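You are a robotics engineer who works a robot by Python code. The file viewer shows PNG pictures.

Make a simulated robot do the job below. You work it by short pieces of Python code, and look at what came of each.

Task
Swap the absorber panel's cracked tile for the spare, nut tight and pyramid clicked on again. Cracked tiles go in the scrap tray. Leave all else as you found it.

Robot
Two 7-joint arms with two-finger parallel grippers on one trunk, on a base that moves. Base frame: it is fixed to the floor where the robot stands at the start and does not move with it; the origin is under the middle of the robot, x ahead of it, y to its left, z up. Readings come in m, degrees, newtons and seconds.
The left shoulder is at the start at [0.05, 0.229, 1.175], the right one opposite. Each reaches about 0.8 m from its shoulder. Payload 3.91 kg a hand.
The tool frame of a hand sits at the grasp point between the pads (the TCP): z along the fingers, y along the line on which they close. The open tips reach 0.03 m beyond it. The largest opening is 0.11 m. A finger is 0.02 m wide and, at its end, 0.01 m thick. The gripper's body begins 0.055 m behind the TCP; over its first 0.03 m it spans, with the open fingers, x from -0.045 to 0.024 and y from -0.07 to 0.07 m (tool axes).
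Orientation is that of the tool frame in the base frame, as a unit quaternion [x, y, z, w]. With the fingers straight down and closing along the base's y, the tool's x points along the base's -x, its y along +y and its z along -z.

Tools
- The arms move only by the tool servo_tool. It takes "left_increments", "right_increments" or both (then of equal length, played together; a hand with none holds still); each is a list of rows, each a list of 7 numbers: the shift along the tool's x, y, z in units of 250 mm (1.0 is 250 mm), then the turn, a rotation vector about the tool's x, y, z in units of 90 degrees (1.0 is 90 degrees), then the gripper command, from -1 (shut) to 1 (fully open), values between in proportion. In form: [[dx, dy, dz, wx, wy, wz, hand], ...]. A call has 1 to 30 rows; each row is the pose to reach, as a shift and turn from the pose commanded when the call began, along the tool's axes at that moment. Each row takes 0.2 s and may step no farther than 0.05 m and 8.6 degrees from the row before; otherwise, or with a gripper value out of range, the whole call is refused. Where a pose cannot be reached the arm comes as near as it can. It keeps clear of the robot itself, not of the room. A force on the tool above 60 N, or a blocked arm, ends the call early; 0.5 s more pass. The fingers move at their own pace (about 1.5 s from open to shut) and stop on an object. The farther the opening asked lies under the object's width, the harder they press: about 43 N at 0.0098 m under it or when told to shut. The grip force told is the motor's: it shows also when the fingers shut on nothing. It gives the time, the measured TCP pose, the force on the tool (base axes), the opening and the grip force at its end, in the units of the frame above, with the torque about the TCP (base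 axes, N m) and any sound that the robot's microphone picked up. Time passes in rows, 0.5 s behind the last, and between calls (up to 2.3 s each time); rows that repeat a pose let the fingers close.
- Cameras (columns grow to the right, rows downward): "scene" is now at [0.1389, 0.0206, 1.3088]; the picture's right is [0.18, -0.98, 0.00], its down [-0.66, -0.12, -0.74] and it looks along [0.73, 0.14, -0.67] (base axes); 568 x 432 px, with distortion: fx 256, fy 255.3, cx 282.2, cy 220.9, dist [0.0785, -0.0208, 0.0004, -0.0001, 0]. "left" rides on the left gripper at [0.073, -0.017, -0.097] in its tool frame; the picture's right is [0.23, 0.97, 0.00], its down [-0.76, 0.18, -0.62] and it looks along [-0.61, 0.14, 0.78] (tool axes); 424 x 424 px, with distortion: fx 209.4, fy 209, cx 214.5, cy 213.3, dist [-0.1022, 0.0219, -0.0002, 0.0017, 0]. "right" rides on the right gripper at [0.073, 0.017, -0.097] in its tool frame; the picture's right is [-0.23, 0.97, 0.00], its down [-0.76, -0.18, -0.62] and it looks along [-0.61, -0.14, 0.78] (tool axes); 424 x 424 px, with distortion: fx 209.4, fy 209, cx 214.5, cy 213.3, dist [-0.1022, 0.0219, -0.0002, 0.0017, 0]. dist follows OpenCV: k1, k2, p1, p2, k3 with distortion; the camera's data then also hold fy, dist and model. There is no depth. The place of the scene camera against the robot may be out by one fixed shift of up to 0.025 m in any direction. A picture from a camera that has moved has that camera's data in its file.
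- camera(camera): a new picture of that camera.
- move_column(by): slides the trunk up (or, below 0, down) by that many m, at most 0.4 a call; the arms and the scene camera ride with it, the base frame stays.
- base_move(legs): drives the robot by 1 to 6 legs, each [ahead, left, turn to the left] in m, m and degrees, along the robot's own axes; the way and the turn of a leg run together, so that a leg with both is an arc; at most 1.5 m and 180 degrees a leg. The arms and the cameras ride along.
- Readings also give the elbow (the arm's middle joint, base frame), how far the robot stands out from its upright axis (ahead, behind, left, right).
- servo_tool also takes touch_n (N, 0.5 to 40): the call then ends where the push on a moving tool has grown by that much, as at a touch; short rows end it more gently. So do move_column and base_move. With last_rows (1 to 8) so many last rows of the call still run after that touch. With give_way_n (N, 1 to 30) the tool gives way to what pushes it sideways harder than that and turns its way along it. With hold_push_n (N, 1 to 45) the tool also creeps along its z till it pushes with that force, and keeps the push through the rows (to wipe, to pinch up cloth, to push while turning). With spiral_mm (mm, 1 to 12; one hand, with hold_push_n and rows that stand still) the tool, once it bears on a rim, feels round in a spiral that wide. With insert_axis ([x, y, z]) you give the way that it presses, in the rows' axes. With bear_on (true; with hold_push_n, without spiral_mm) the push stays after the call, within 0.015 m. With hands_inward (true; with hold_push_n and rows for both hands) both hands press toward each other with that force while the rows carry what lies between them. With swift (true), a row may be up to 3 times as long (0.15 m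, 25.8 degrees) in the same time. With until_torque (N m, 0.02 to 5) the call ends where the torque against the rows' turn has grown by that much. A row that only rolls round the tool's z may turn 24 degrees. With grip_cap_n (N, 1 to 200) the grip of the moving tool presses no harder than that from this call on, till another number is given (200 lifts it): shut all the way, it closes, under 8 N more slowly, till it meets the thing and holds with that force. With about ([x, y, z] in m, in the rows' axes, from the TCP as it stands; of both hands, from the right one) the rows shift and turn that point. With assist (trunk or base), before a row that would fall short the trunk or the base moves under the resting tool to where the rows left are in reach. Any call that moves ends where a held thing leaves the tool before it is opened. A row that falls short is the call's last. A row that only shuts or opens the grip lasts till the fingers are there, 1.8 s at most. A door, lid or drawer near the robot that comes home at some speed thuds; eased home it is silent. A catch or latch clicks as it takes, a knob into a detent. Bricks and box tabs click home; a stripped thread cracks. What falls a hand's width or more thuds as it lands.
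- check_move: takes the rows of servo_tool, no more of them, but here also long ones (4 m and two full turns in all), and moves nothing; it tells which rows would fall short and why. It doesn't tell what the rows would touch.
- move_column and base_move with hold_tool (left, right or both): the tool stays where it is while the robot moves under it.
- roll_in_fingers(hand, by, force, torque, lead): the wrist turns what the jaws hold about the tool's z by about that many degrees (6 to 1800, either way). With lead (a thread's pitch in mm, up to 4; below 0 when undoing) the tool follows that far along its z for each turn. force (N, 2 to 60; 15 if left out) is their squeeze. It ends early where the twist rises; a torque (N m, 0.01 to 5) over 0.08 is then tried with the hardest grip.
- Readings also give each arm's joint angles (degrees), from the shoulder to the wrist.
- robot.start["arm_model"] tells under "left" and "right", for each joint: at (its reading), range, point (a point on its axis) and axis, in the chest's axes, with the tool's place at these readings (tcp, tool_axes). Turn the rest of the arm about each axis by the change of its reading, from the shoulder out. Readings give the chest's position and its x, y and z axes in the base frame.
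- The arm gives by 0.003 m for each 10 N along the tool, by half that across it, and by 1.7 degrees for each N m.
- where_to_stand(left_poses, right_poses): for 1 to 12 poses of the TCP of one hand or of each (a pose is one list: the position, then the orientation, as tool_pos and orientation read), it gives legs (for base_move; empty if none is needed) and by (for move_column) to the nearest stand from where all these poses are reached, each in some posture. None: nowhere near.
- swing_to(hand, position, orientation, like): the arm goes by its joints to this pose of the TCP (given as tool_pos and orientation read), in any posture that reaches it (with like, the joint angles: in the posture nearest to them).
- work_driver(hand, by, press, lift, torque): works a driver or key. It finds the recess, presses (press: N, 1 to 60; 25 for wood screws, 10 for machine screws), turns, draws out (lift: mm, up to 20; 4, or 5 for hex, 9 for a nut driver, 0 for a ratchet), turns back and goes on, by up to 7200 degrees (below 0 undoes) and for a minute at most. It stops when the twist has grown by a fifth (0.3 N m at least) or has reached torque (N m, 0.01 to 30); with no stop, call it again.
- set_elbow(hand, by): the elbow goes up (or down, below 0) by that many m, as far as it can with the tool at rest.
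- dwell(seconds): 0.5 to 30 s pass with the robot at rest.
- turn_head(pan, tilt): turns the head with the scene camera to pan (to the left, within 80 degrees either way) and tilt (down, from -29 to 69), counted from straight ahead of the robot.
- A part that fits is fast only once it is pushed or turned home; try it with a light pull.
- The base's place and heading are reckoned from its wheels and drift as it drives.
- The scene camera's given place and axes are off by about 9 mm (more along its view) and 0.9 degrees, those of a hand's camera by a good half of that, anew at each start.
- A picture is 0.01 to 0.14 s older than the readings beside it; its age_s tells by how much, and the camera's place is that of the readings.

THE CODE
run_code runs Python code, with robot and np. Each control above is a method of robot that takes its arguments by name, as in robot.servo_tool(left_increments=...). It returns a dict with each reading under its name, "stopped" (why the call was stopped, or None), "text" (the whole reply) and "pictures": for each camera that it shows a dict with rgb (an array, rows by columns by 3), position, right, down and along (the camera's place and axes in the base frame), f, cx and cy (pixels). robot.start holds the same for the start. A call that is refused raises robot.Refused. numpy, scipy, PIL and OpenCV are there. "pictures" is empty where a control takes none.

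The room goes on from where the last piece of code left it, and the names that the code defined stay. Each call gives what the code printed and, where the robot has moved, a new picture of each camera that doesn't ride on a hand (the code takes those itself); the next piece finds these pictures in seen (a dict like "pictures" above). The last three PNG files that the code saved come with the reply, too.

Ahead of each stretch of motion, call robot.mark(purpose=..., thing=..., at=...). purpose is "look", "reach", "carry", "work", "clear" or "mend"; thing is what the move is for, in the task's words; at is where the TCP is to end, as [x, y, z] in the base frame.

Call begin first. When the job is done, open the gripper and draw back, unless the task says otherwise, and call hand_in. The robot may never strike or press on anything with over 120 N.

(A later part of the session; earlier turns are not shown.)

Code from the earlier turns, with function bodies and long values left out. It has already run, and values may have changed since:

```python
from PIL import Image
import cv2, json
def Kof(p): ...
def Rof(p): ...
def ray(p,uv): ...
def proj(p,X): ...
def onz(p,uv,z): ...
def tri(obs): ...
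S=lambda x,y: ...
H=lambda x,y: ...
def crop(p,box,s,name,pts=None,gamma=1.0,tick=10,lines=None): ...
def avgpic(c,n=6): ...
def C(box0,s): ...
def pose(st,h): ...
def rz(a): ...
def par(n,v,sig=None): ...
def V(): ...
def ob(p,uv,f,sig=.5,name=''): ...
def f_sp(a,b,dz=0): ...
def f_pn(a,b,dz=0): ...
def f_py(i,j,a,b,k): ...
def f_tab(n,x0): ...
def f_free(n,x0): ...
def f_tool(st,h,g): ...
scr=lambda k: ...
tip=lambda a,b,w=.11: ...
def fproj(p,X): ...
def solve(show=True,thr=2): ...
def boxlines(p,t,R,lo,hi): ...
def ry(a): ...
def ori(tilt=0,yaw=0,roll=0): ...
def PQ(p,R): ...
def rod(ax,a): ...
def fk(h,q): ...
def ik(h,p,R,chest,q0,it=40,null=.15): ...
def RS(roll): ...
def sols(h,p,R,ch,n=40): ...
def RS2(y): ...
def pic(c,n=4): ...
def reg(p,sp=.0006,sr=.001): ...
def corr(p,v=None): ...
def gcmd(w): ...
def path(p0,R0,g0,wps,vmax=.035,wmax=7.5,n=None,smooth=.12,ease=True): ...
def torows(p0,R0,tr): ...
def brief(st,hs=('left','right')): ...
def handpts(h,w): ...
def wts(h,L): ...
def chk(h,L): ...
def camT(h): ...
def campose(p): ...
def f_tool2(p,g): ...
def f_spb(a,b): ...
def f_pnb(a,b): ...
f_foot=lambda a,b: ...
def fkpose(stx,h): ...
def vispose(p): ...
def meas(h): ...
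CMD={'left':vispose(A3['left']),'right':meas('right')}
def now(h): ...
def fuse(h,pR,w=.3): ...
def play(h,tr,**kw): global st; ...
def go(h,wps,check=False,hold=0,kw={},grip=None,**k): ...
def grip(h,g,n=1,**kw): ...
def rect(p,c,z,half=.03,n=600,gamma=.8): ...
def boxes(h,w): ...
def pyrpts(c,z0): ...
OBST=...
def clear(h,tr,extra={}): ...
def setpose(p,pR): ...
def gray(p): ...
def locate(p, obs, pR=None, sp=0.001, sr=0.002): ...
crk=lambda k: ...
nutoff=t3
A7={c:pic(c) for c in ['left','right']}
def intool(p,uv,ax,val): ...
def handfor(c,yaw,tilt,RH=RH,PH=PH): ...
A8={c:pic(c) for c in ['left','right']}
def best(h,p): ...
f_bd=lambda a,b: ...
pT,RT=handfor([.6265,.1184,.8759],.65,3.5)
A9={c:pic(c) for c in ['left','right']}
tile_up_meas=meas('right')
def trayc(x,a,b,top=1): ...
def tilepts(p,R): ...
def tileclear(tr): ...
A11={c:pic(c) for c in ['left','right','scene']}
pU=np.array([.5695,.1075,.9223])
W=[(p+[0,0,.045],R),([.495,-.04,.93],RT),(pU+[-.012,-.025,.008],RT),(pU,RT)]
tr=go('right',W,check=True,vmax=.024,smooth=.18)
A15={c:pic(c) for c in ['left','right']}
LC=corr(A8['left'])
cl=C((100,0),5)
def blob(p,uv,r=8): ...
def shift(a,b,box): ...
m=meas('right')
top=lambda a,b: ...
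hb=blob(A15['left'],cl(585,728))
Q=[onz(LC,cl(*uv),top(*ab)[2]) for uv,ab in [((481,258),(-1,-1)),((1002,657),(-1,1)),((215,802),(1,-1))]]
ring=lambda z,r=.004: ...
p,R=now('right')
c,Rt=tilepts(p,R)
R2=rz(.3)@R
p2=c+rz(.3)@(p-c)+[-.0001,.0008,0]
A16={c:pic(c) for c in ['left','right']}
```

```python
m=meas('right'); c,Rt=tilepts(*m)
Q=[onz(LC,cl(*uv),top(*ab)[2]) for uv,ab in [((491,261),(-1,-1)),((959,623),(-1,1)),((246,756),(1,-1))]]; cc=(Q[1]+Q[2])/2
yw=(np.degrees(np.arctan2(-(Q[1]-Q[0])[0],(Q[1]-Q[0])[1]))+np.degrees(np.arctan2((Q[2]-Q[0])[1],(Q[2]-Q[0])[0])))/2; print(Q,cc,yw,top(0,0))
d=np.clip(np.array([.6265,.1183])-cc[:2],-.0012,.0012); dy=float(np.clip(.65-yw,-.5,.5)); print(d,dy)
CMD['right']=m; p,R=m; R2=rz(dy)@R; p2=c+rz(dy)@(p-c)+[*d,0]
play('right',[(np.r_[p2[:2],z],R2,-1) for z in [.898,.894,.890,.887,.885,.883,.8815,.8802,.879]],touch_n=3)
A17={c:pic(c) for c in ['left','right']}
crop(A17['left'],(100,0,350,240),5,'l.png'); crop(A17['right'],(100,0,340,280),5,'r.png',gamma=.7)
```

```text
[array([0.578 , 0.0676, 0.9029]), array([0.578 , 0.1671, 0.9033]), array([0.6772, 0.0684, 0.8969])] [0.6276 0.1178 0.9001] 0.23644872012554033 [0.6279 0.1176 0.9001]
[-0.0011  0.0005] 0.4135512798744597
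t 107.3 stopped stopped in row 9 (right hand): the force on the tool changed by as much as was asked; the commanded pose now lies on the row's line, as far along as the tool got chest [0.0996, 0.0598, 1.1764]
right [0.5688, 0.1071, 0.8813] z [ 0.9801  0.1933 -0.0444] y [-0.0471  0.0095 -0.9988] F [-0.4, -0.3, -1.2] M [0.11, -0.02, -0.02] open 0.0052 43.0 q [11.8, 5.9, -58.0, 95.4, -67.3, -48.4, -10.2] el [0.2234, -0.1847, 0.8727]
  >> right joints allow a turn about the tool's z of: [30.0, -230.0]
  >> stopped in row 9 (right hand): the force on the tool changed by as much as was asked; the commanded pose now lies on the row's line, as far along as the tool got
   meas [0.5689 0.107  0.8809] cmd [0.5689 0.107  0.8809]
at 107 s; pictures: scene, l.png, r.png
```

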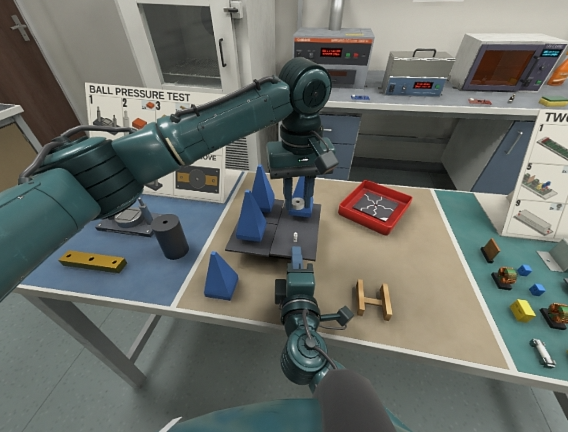

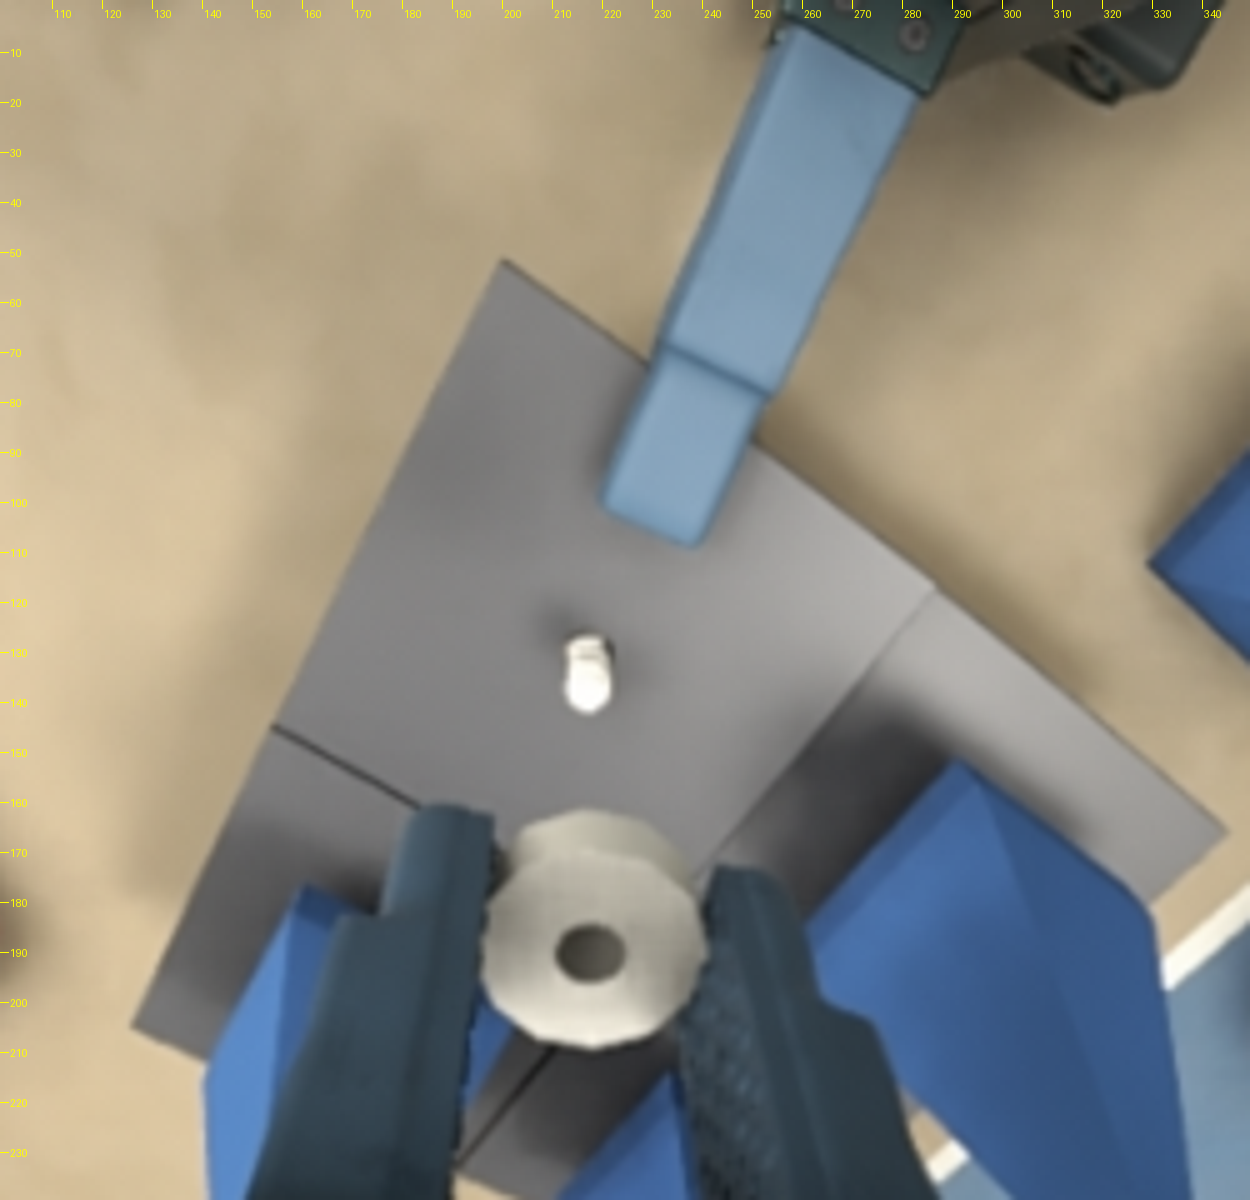

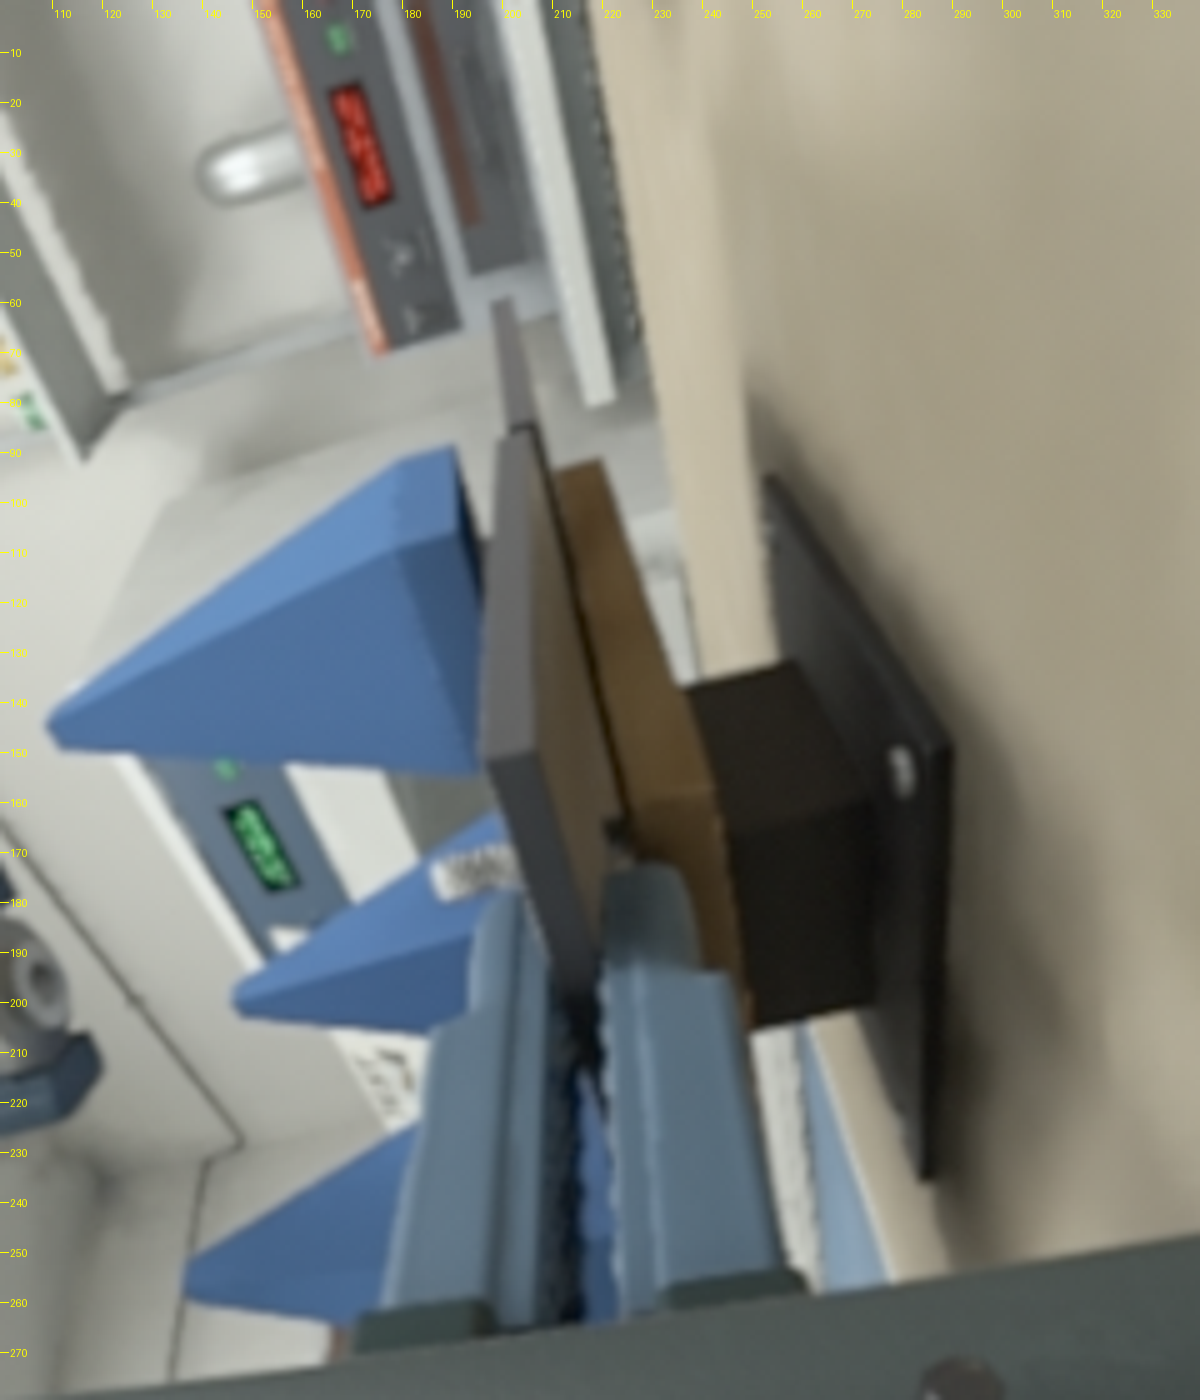

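```python
from scipy.ndimage import map_coordinates,gaussian_filter1d
def edge3d(p,pc,A,B,sign,w=.004,n=14,ts=(.05,.95),ch=None):
    A,B=np.array(A),np.array(B); d=(B-A)/np.linalg.norm(B-A); nrm=np.cross([0,0,1],d); nrm/=np.linalg.norm(nrm); g=gray(p) if ch is None else ch(p['rgb']); out=[]
    for t in np.linspace(*ts,n):
        s=np.linspace(-w,w,161); X=A+t*(B-A)+s[:,None]*nrm; uv=proj(pc,X); f=np.gradient(gaussian_filter1d(map_coordinates(g.astype(float),[uv[:,1],uv[:,0]],order=3),3))*sign
        out.append(X[np.argmax(f)])
    return np.array(out)
Rp=rz(.654); toP=lambda X:((np.array(X)-[.6265,.1183,0])@Rp)[...,:2]*1000
def rep(n,E,ax):
    q=toP(E); k=np.polyfit(q[:,ax],q[:,1-ax],1); print(n,'at -50,+50:',np.polyval(k,[-50,50]).round(2),'rms',np.std(np.polyval(k,q[:,ax])-q[:,1-ax]).round(2))
pp=lambda a,b,z=.8754:np.array([.6265,.1183,z])+Rp@np.array([a,b,0])
m=meas('right'); c,Rt=tilepts(*m); print([ (toP(top(a,b)).round(1),round(top(a,b)[2]-.0055,4)) for a,b in [(-1,-1),(-1,1),(1,1),(1,-1)]])
print('cam shift',shift(A8['left'],A17['left'],(320,90,420,200)))
rep('NL right edge',edge3d(A11['left'],LC,pp(-.05,.052),pp(.05,.052),1,ts=(.3,.65)),0)
rep('FR near edge',edge3d(A11['left'],LC,pp(.052,-.05),pp(.052,.05),-1,ts=(.03,.3)),1)
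br=lambda a:a[...,2]-a[...,0]
rep('FR right edge',edge3d(A17['left'],LC,pp(.052,-.05),pp(.15,-.05),1,ch=br),0)
rep('NL near edge',edge3d(A17['left'],LC,pp(-.05,.052),pp(-.05,.15),-1,ch=br),1)
rep('spare right',edge3d(A17['left'],LC,top(-1,-1),top(1,-1),1,ch=br),0)
rep('spare left',edge3d(A17['left'],LC,top(-1,1),top(1,1),-1,ts=(.03,.6),w=.002),0)
rep('spare far',edge3d(A17['left'],LC,top(1,-1),top(1,1),1,ts=(.03,.3),w=.002),1)
rep('spare near',np.vstack([edge3d(A17['left'],LC,top(-1,-1),top(-1,1),-1,ts=t,ch=br) for t in [(.03,.27),(.6,.97)]]),1)
rep('old right',edge3d(A7['left'],LC,pp(-.05,-.05),pp(.05,-.05),1,ch=br,ts=(.25,.95)),0)
rep('old left',edge3d(A7['left'],LC,pp(-.05,.05),pp(.05,.05),-1,ts=(.03,.6)),0)
rep('old near',edge3d(A7['left'],LC,pp(-.05,-.05),pp(-.05,.05),-1,ch=br,ts=(.25,.95)),1)
Image.fromarray(np.hstack([np.array(crop(x['left'],(230,105,300,185),8,None)) for x in (A11,A9,A17)])).save('l.png')
```

```text
[(array([-49.8, -50.5]), np.float64(0.8774)), (array([-50.6,  49.5]), np.float64(0.8784)), (array([49.3, 50.4]), np.float64(0.8736)), (array([ 50.1, -49.6]), np.float64(0.8727))]
cam shift [0.0023 0.058 ]
NL right edge at -50,+50: [51.95 52.18] rms 0.26
FR near edge at -50,+50: [52.23 52.19] rms 0.05
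FR right edge at -50,+50: [-49.44 -49.75] rms 0.11
NL near edge at -50,+50: [-50.89 -50.16] rms 0.16
spare right at -50,+50: [-50.22 -49.31] rms 0.09
spare left at -50,+50: [48.64 50.4 ] rms 0.18
spare far at -50,+50: [49.52 48.63] rms 0.08
spare near at -50,+50: [-49.63 -50.8 ] rms 0.12
old right at -50,+50: [-49.56 -49.68] rms 0.21
old left at -50,+50: [50.13 49.75] rms 0.05
old near at -50,+50: [-49.52 -49.66] rms 0.22
at 107 s; pictures: l.png
```

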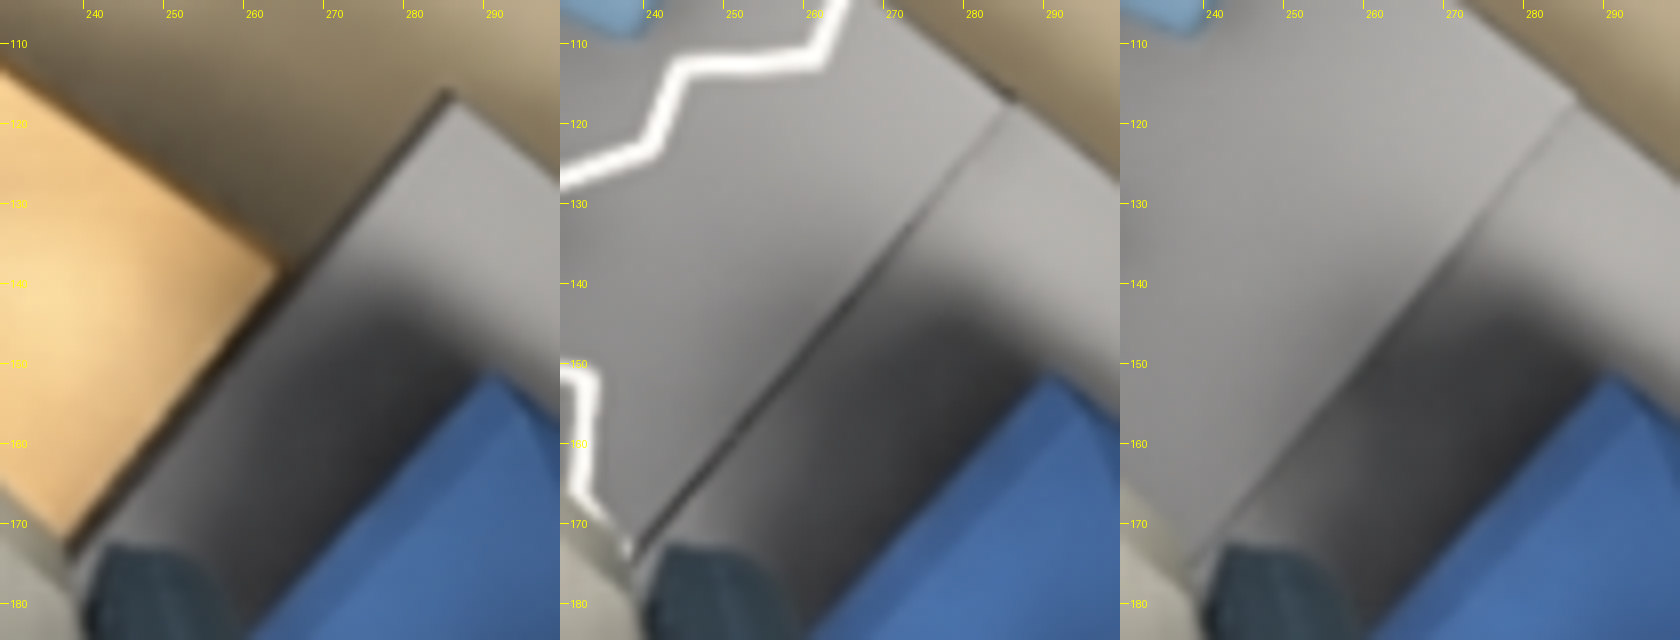

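```python
CMD['right']=(m[0],R2); p,R=now('right'); c,Rt=tilepts(p,R)
R3=rz(-.7)@R; p3_=c+rz(-.7)@(p-c)+[0,-.0003,0]
robot.mark(purpose='mend',thing='spare tile',at=[float(p3_[0]),float(p3_[1]),.8795])
play('right',[(p3_+[0,0,.001],R3,-1),(p3_+[0,0,.0005],R3,-1),(p3_+[0,0,-.0005],R3,-1),(p3_+[0,0,-.0012],R3,-1)],touch_n=3)
A18={c:pic(c) for c in ['left','right']}
def seams(P_):
    rep('spare right',edge3d(P_,LC,top(-1,-1),top(1,-1),1,ch=br),0)
    rep('spare left',edge3d(P_,LC,top(-1,1),top(1,1),-1,ts=(.03,.6),w=.002),0)
    rep('spare far',edge3d(P_,LC,top(1,-1),top(1,1),1,ts=(.03,.3),w=.002),1)
    rep('spare near',np.vstack([edge3d(P_,LC,top(-1,-1),top(-1,1),-1,ts=t,ch=br) for t in [(.03,.27),(.6,.97)]]),1)
m=meas('right'); c,Rt=tilepts(*m); print([ (toP(top(a,b)).round(1),round(top(a,b)[2]-.0055,4)) for a,b in [(-1,-1),(-1,1),(1,1),(1,-1)]]); seams(A18['left'])
crop(A18['left'],(100,0,350,240),5,'l.png'); crop(A18['right'],(100,0,340,280),5,'r.png',gamma=.7)
```

```text
t 108.5 stopped None chest [0.0997, 0.0598, 1.1764]
right [0.5688, 0.1078, 0.8801] z [ 0.981   0.1842 -0.0602] y [-0.0612 -0.0007 -0.9981] F [0.2, -0.1, -2.8] M [-0.03, 0.12, -0.07] open 0.0052 43.3 q [11.7, 5.5, -57.9, 95.4, -66.7, -49.0, -11.5] el [0.2236, -0.1827, 0.8742]
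  >> right joints allow a turn about the tool's z of: [30.0, -230.0]
   meas [0.569  0.107  0.8795] cmd [0.5688 0.1074 0.8797]
[(array([-50. , -50.5]), np.float64(0.8763)), (array([-50. ,  49.5]), np.float64(0.8763)), (array([49.8, 49.5]), np.float64(0.8704)), (array([ 49.8, -50.5]), np.float64(0.8704))]
spare right at -50,+50: [-50.45 -50.54] rms 0.1
spare left at -50,+50: [48.75 49.33] rms 0.07
spare far at -50,+50: [49.62 49.24] rms 0.06
spare near at -50,+50: [-50.3  -50.48] rms 0.11
at 108 s; pictures: scene, l.png, r.png
```

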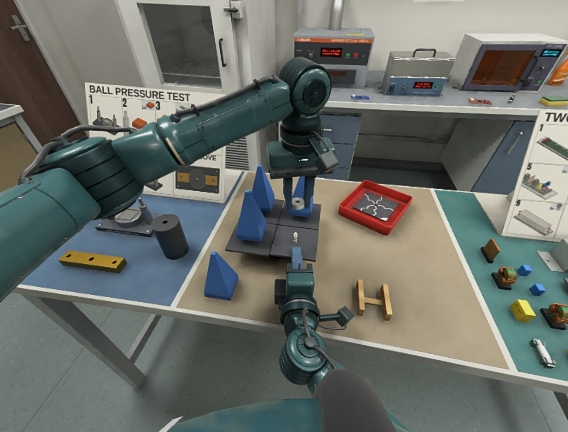

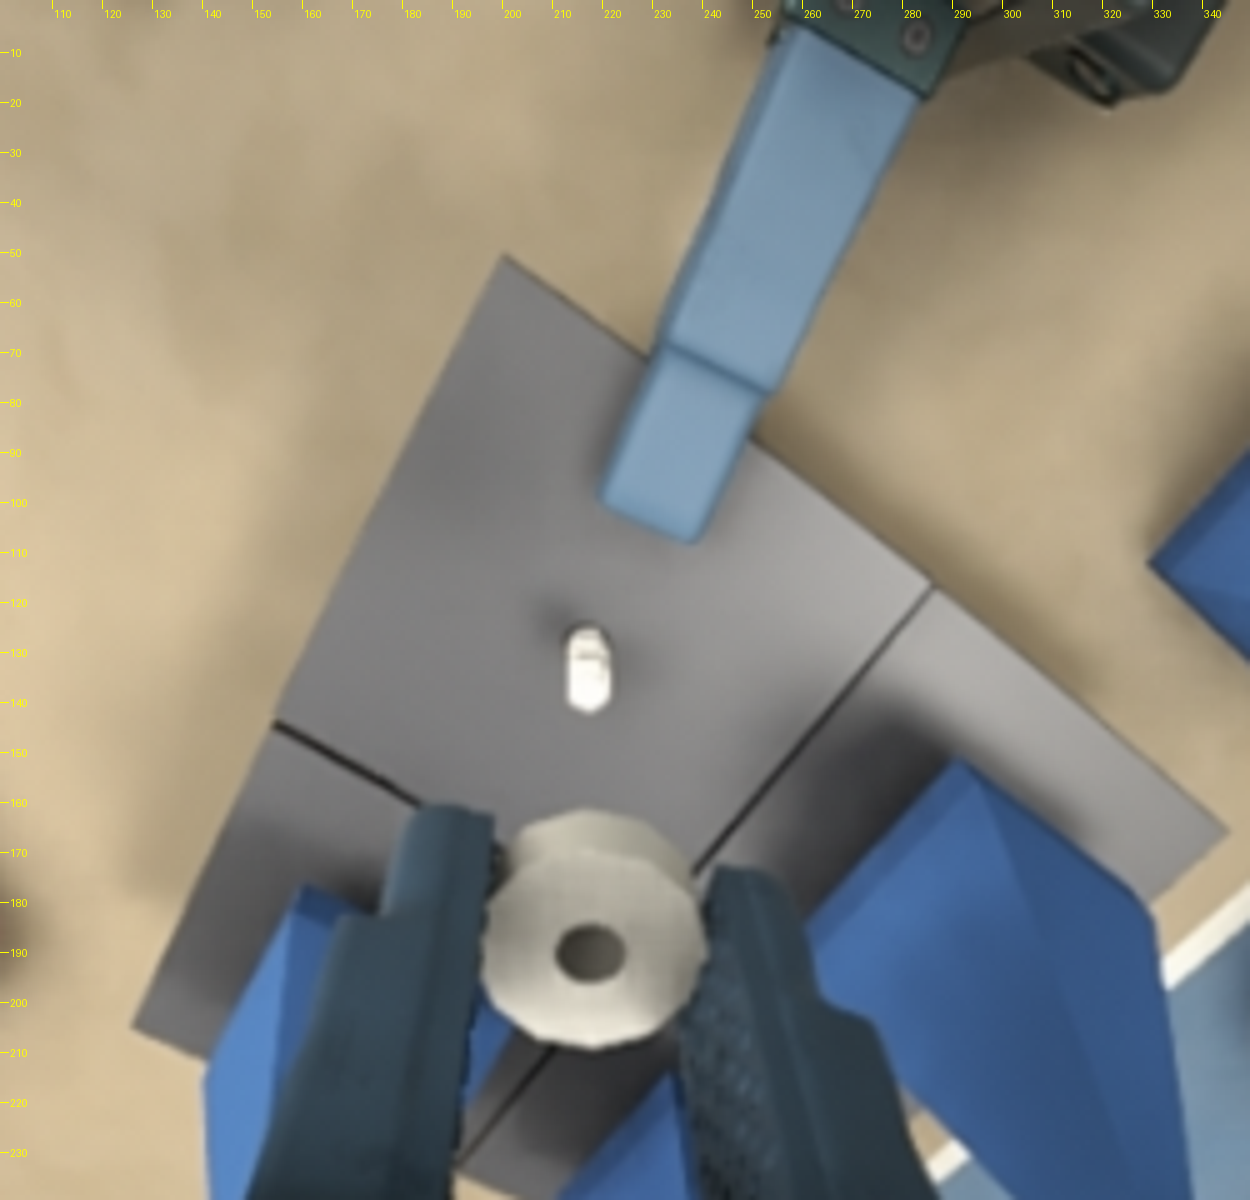

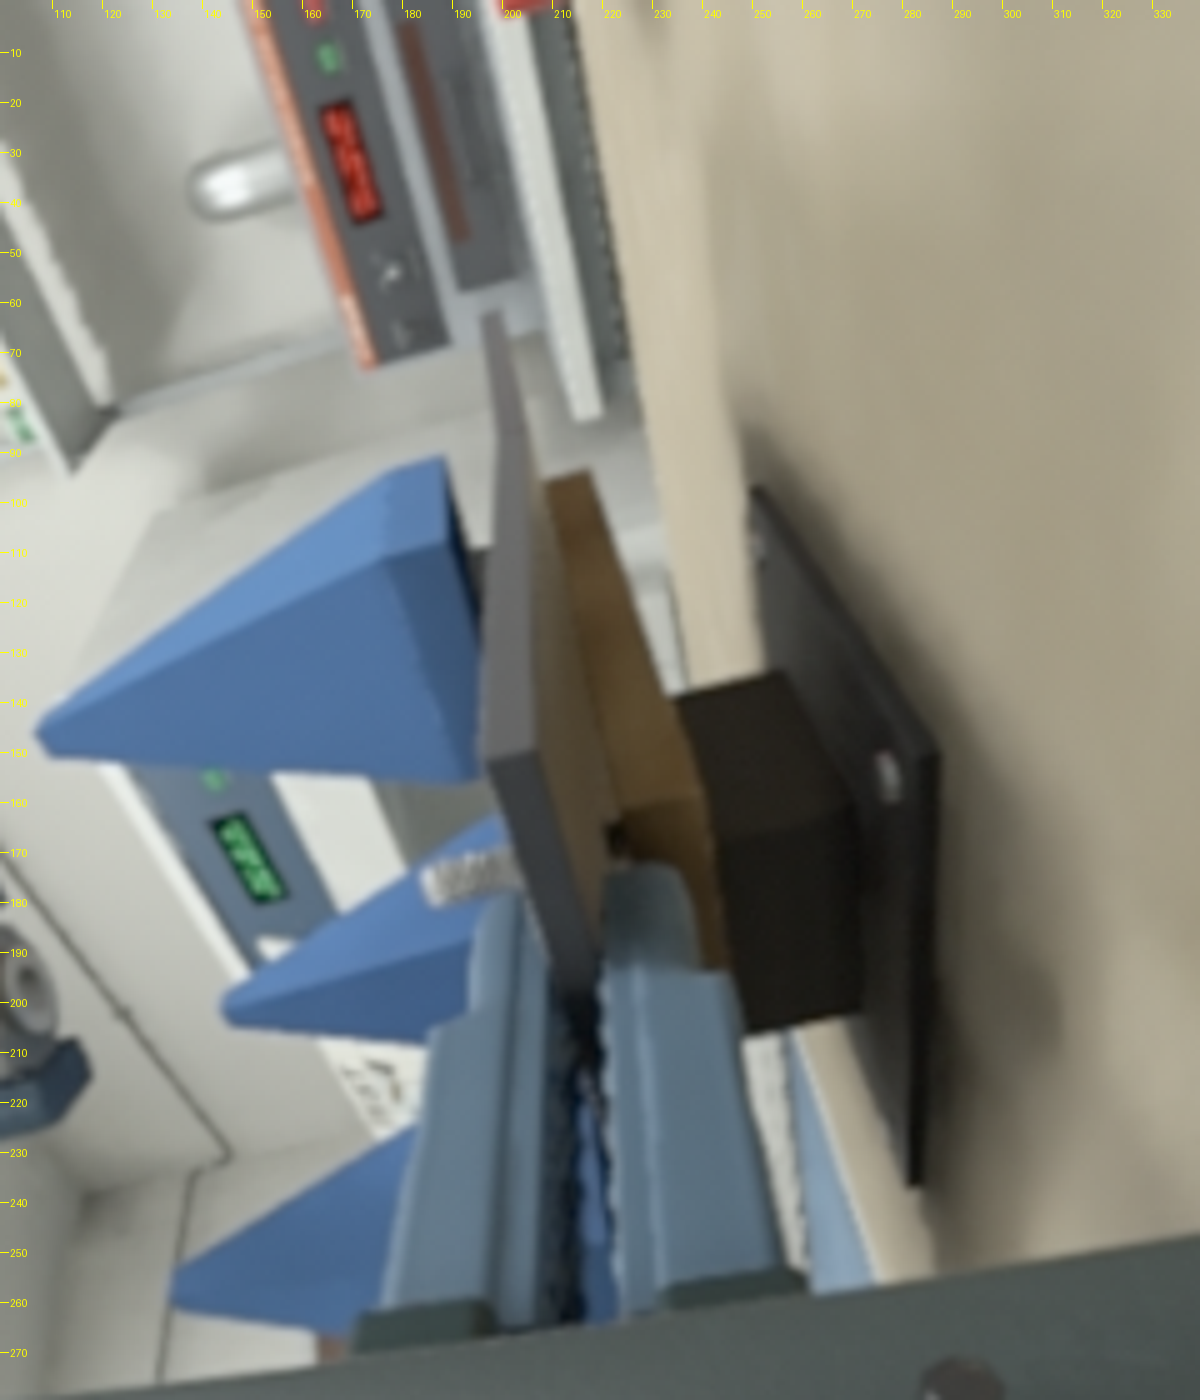

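```python
p,R=now('right'); c,Rt=tilepts(p,R); fe=c+Rt@np.array([.05,0,-.003]); D=ry(-.6)
p4=fe+D@(p-fe)+[.0004,.0005,-.0005]; R4=D@R; g=gcmd(.026)
robot.mark(purpose='carry',thing='spare tile',at=p4.tolist())
play('right',[((p+p4)/2,ry(-.3)@R,-1),(p4,R4,-1),(p4,R4,g)])
A19={c:pic(c) for c in ['left','right']}
crop(A19['left'],(100,0,350,240),5,'l.png'); crop(A19['right'],(100,0,340,280),5,'r.png',gamma=.7)
```

```text
t 109.3 stopped None chest [0.0995, 0.0598, 1.1765]
right [0.5684, 0.1082, 0.8797] z [ 0.9815  0.1842 -0.0523] y [-0.0532  0.0001 -0.9986] F [0.5, -0.9, -0.3] M [0.0, 0.01, 0.01] open 0.0257 0.0 q [11.7, 5.3, -58.0, 95.0, -67.3, -49.0, -10.9] el [0.2229, -0.1795, 0.8715]
  >> right joints allow a turn about the tool's z of: [30.0, -220.0]
   meas [0.569  0.108  0.8796] cmd [0.569  0.1079 0.8785]
at 109 s; pictures: scene, l.png, r.png
```

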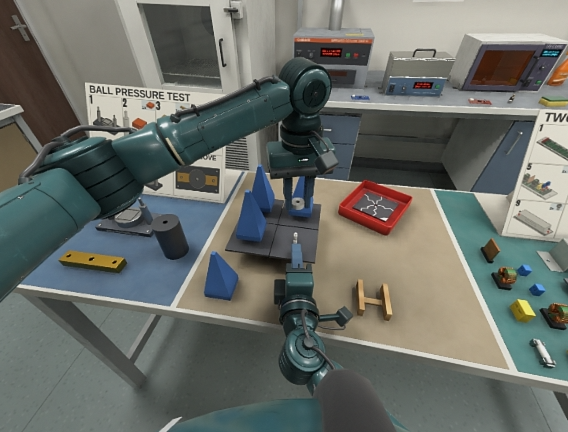

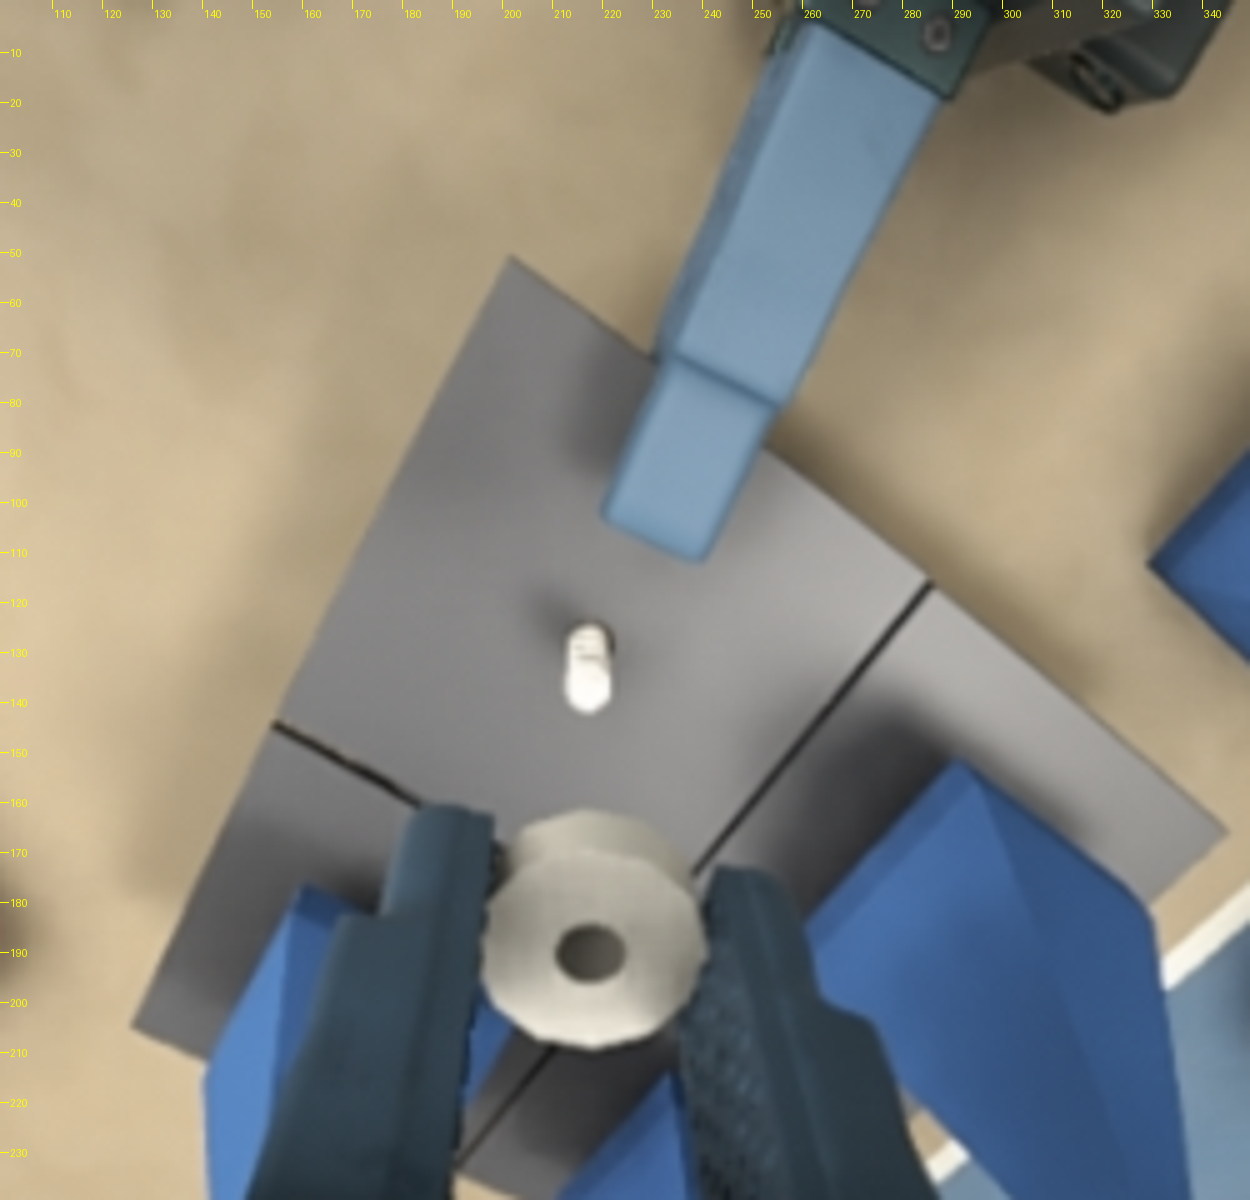

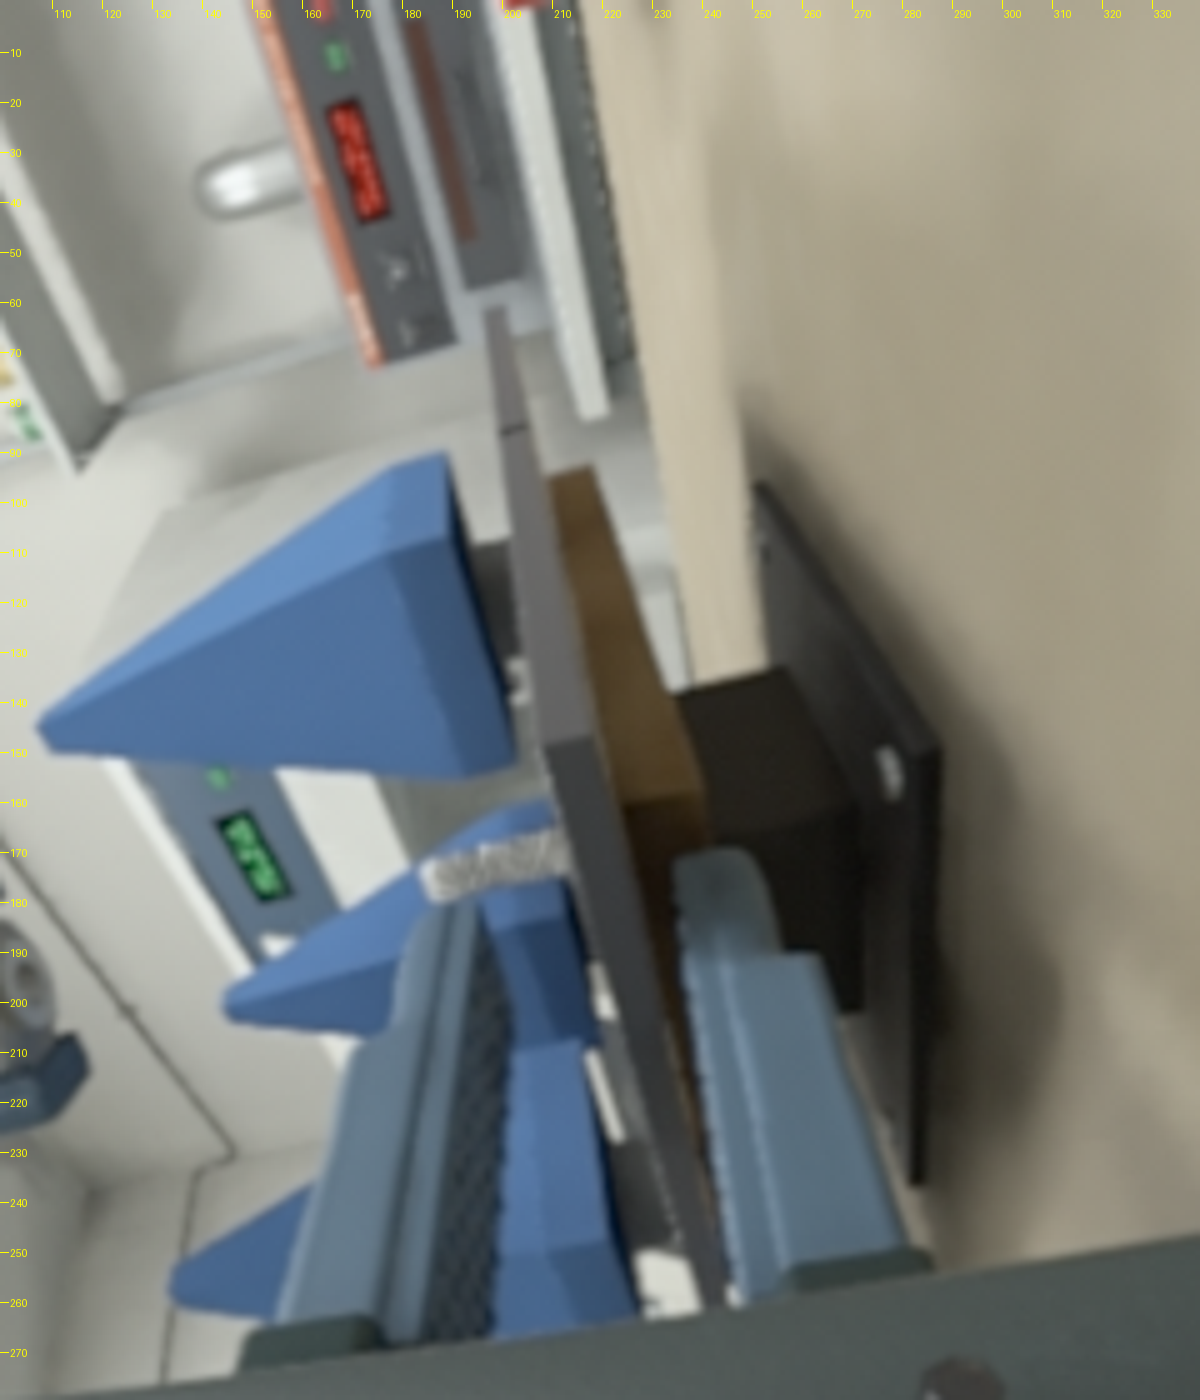

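```python
p,R=now('right'); pW2=np.array([.50,.07,.892])
robot.mark(purpose='clear',thing='spare tile',at=pW2.tolist())
go('right',[(p+[-.042,-.007,0],R),(pW2,R)],vmax=.02,smooth=.25)
CMD['left']=vispose(A8['left']); pH=np.array([.6264,.1181,.944]); RNo=nutoff[1]
robot.mark(purpose='carry',thing='nut',at=[.6264,.1181,.913])
go('left',[(pH,RNo)],vmax=.02)
A20={c:pic(c,8) for c in ['left','right']}
crop(A20['left'],(130,50,330,250),6,'l.png'); crop(A20['right'],(160,120,260,220),12,'r.png',gamma=.8)
```

```text
t 111.1 stopped None chest [0.0998, 0.0605, 1.1758]
right [0.5006, 0.0693, 0.8922] z [ 0.9818  0.1843 -0.0461] y [-0.0474  0.0026 -0.9989] F [0.0, 0.2, 0.2] M [0.0, 0.02, -0.01] open 0.0257 0.2 q [3.9, 15.1, -61.9, 110.8, -69.6, -54.6, -12.4] el [0.1807, -0.2332, 0.8716]
  >> right joints allow a turn about the tool's z of: [0.0, -220.0]
   meas [0.5    0.0698 0.8914] cmd [0.5    0.0699 0.8918]
t 112.6 stopped None chest [0.0998, 0.0605, 1.1758]
left [0.6271, 0.118, 0.9441] z [ 0.0086 -0.0025 -1.    ] y [-0.3426  0.9395 -0.0053] F [0.1, 0.0, 0.6] M [-0.03, -0.01, -0.02] open 0.0263 21.4 q [73.2, 15.6, -71.3, 75.6, 70.1, -98.7, 75.9] el [0.443, 0.3554, 1.0933]
  >> left joints allow a turn about the tool's z of: [250.0, -100.0]
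   meas [0.6269 0.1183 0.9445] cmd [0.6265 0.1182 0.9441]
at 113 s; pictures: scene, l.png, r.png
```

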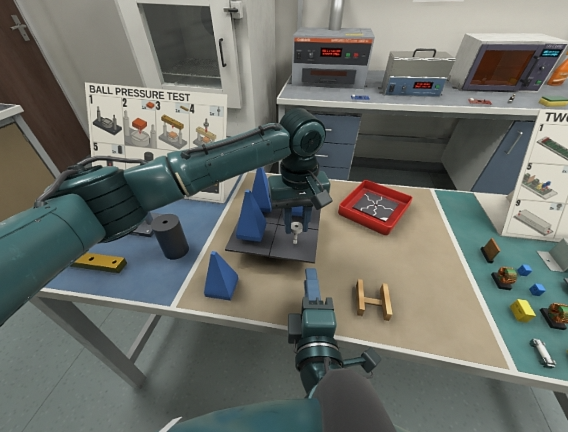

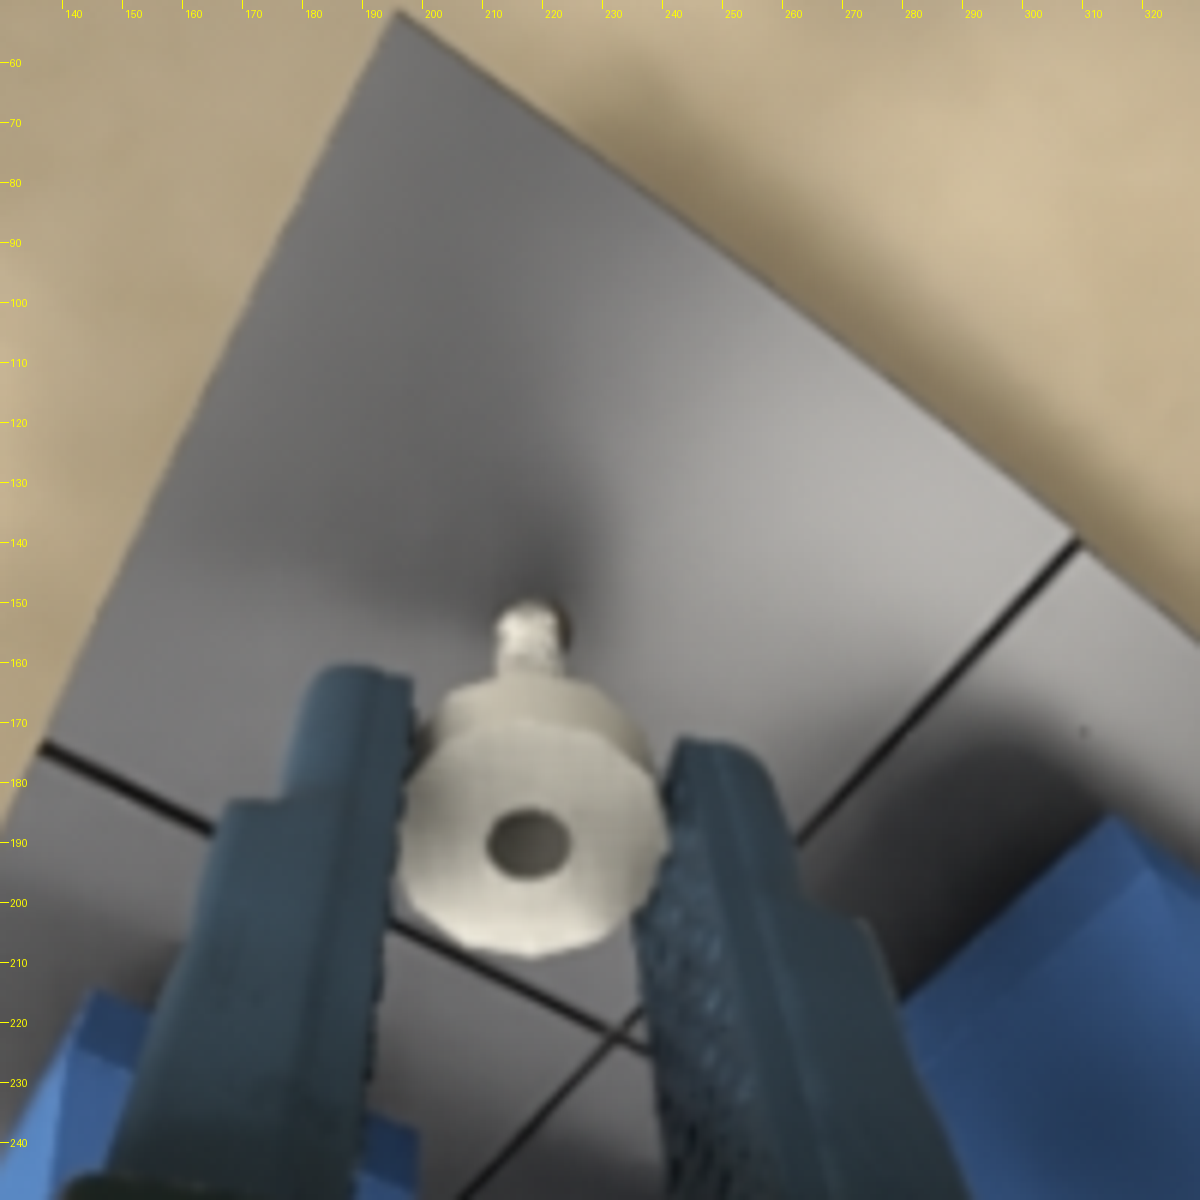

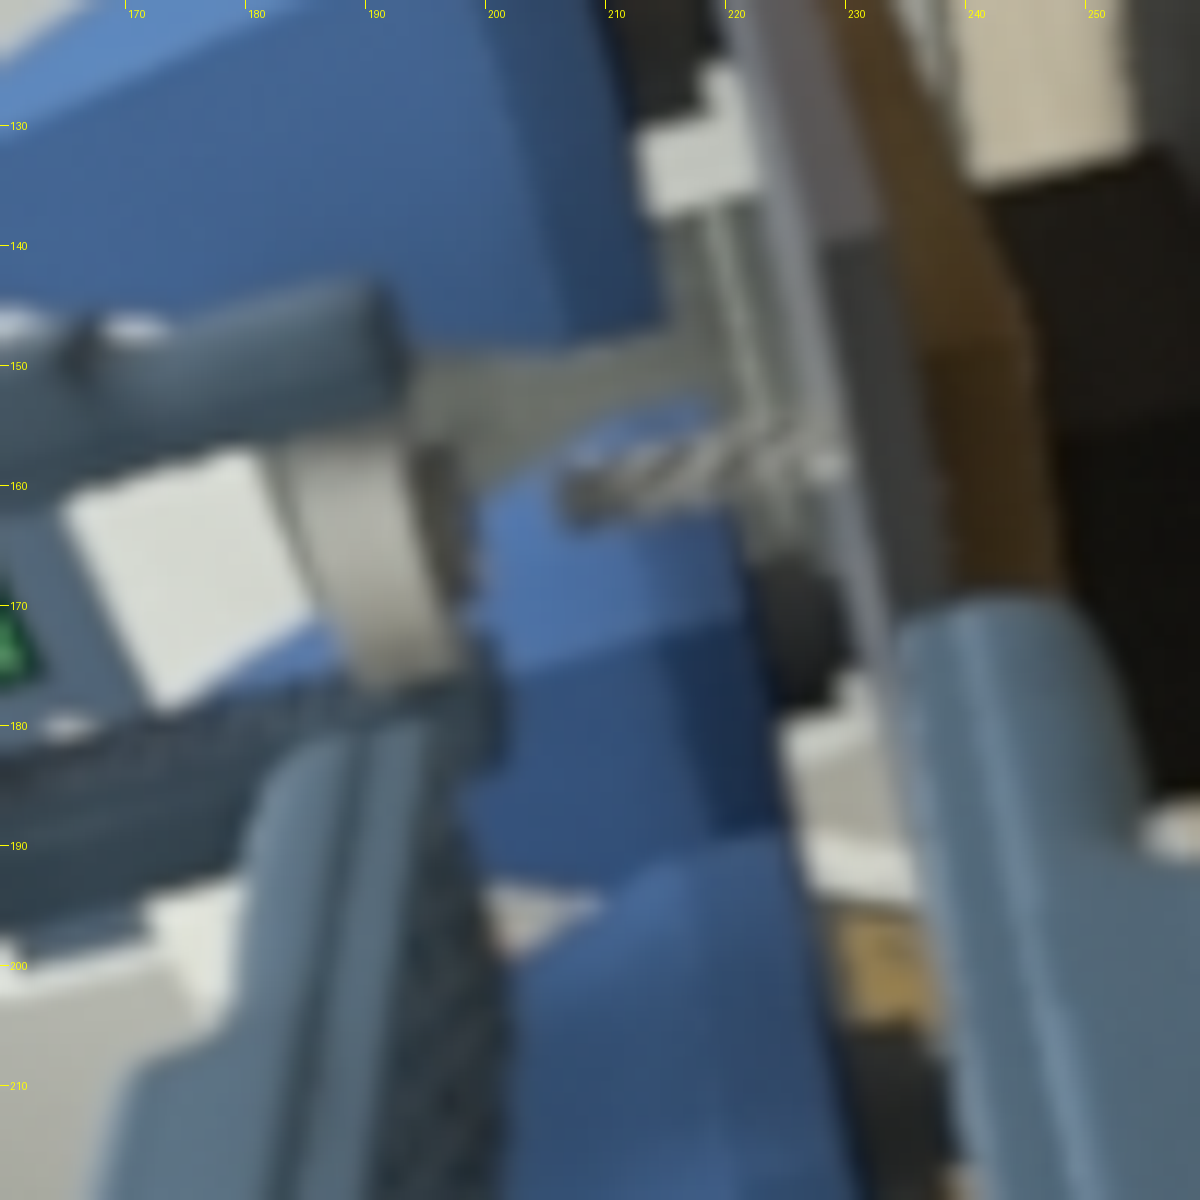

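```python
c_=C((130,50),6); v=V()
q,t,pl=locate(A20['left'],[(f_pn(0,0)(v),c_(617,1036)),(f_py(-1,1,-1,-1,1)(v),c_(1114,813)),(f_py(1,-1,-1,-1,1)(v),c_(94,986)),(f_py(1,-1,-1,1,1)(v),c_(418,1130)),(np.array([.6265,.1183,.8754]),c_(529,632))],meas('left'),.0005,.0015)
nt=onz(q,c_(528.5,845),t[0][2]-.0198); sb=onz(q,c_(529,632),.8754); print(nt,sb)
d=np.clip(sb[:2]-nt[:2],-.0012,.0012); CMD['left']=t; p,R=t; p2=p+[*d,0]; print(d)
play('left',[(np.r_[p2[:2],z],R,-1) for z in [.942,.940,.938,.936,.934,.931,.927,.923,.919,.916,.914,.9125,.911]],touch_n=3)
A21={c:pic(c) for c in ['left','right']}
crop(A21['left'],(130,50,330,250),6,'l.png'); crop(A21['right'],(160,120,260,220),12,'r.png',gamma=.8)
```

```text
pose [0.6267 0.1181 0.944 ] rms 0.21
[0.6279 0.1187 0.9242] [0.6263 0.1182 0.8754]
[-0.0012 -0.0005]
t 114.4 stopped stopped in row 7 (left hand): the force on the tool changed by as much as was asked; the commanded pose now lies on the row's line, as far along as the tool got chest [0.0999, 0.0606, 1.1757]
left [0.6269, 0.1191, 0.9328] z [ 0.0102 -0.0002 -0.9999] y [-0.3426  0.9395 -0.0037] F [2.0, 0.7, -0.7] M [-0.01, -0.05, 0.0] open 0.0263 20.7 q [72.2, 15.6, -71.6, 75.6, 69.4, -97.8, 75.8] el [0.4398, 0.3542, 1.0911]
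  >> left joints allow a turn about the tool's z of: [250.0, -110.0]
  >> stopped in row 7 (left hand): the force on the tool changed by as much as was asked; the commanded pose now lies on the row's line, as far along as the tool got
   meas [0.6262 0.1184 0.9337] cmd [0.6262 0.1184 0.9337]
at 114 s; pictures: scene, l.png, r.png
```

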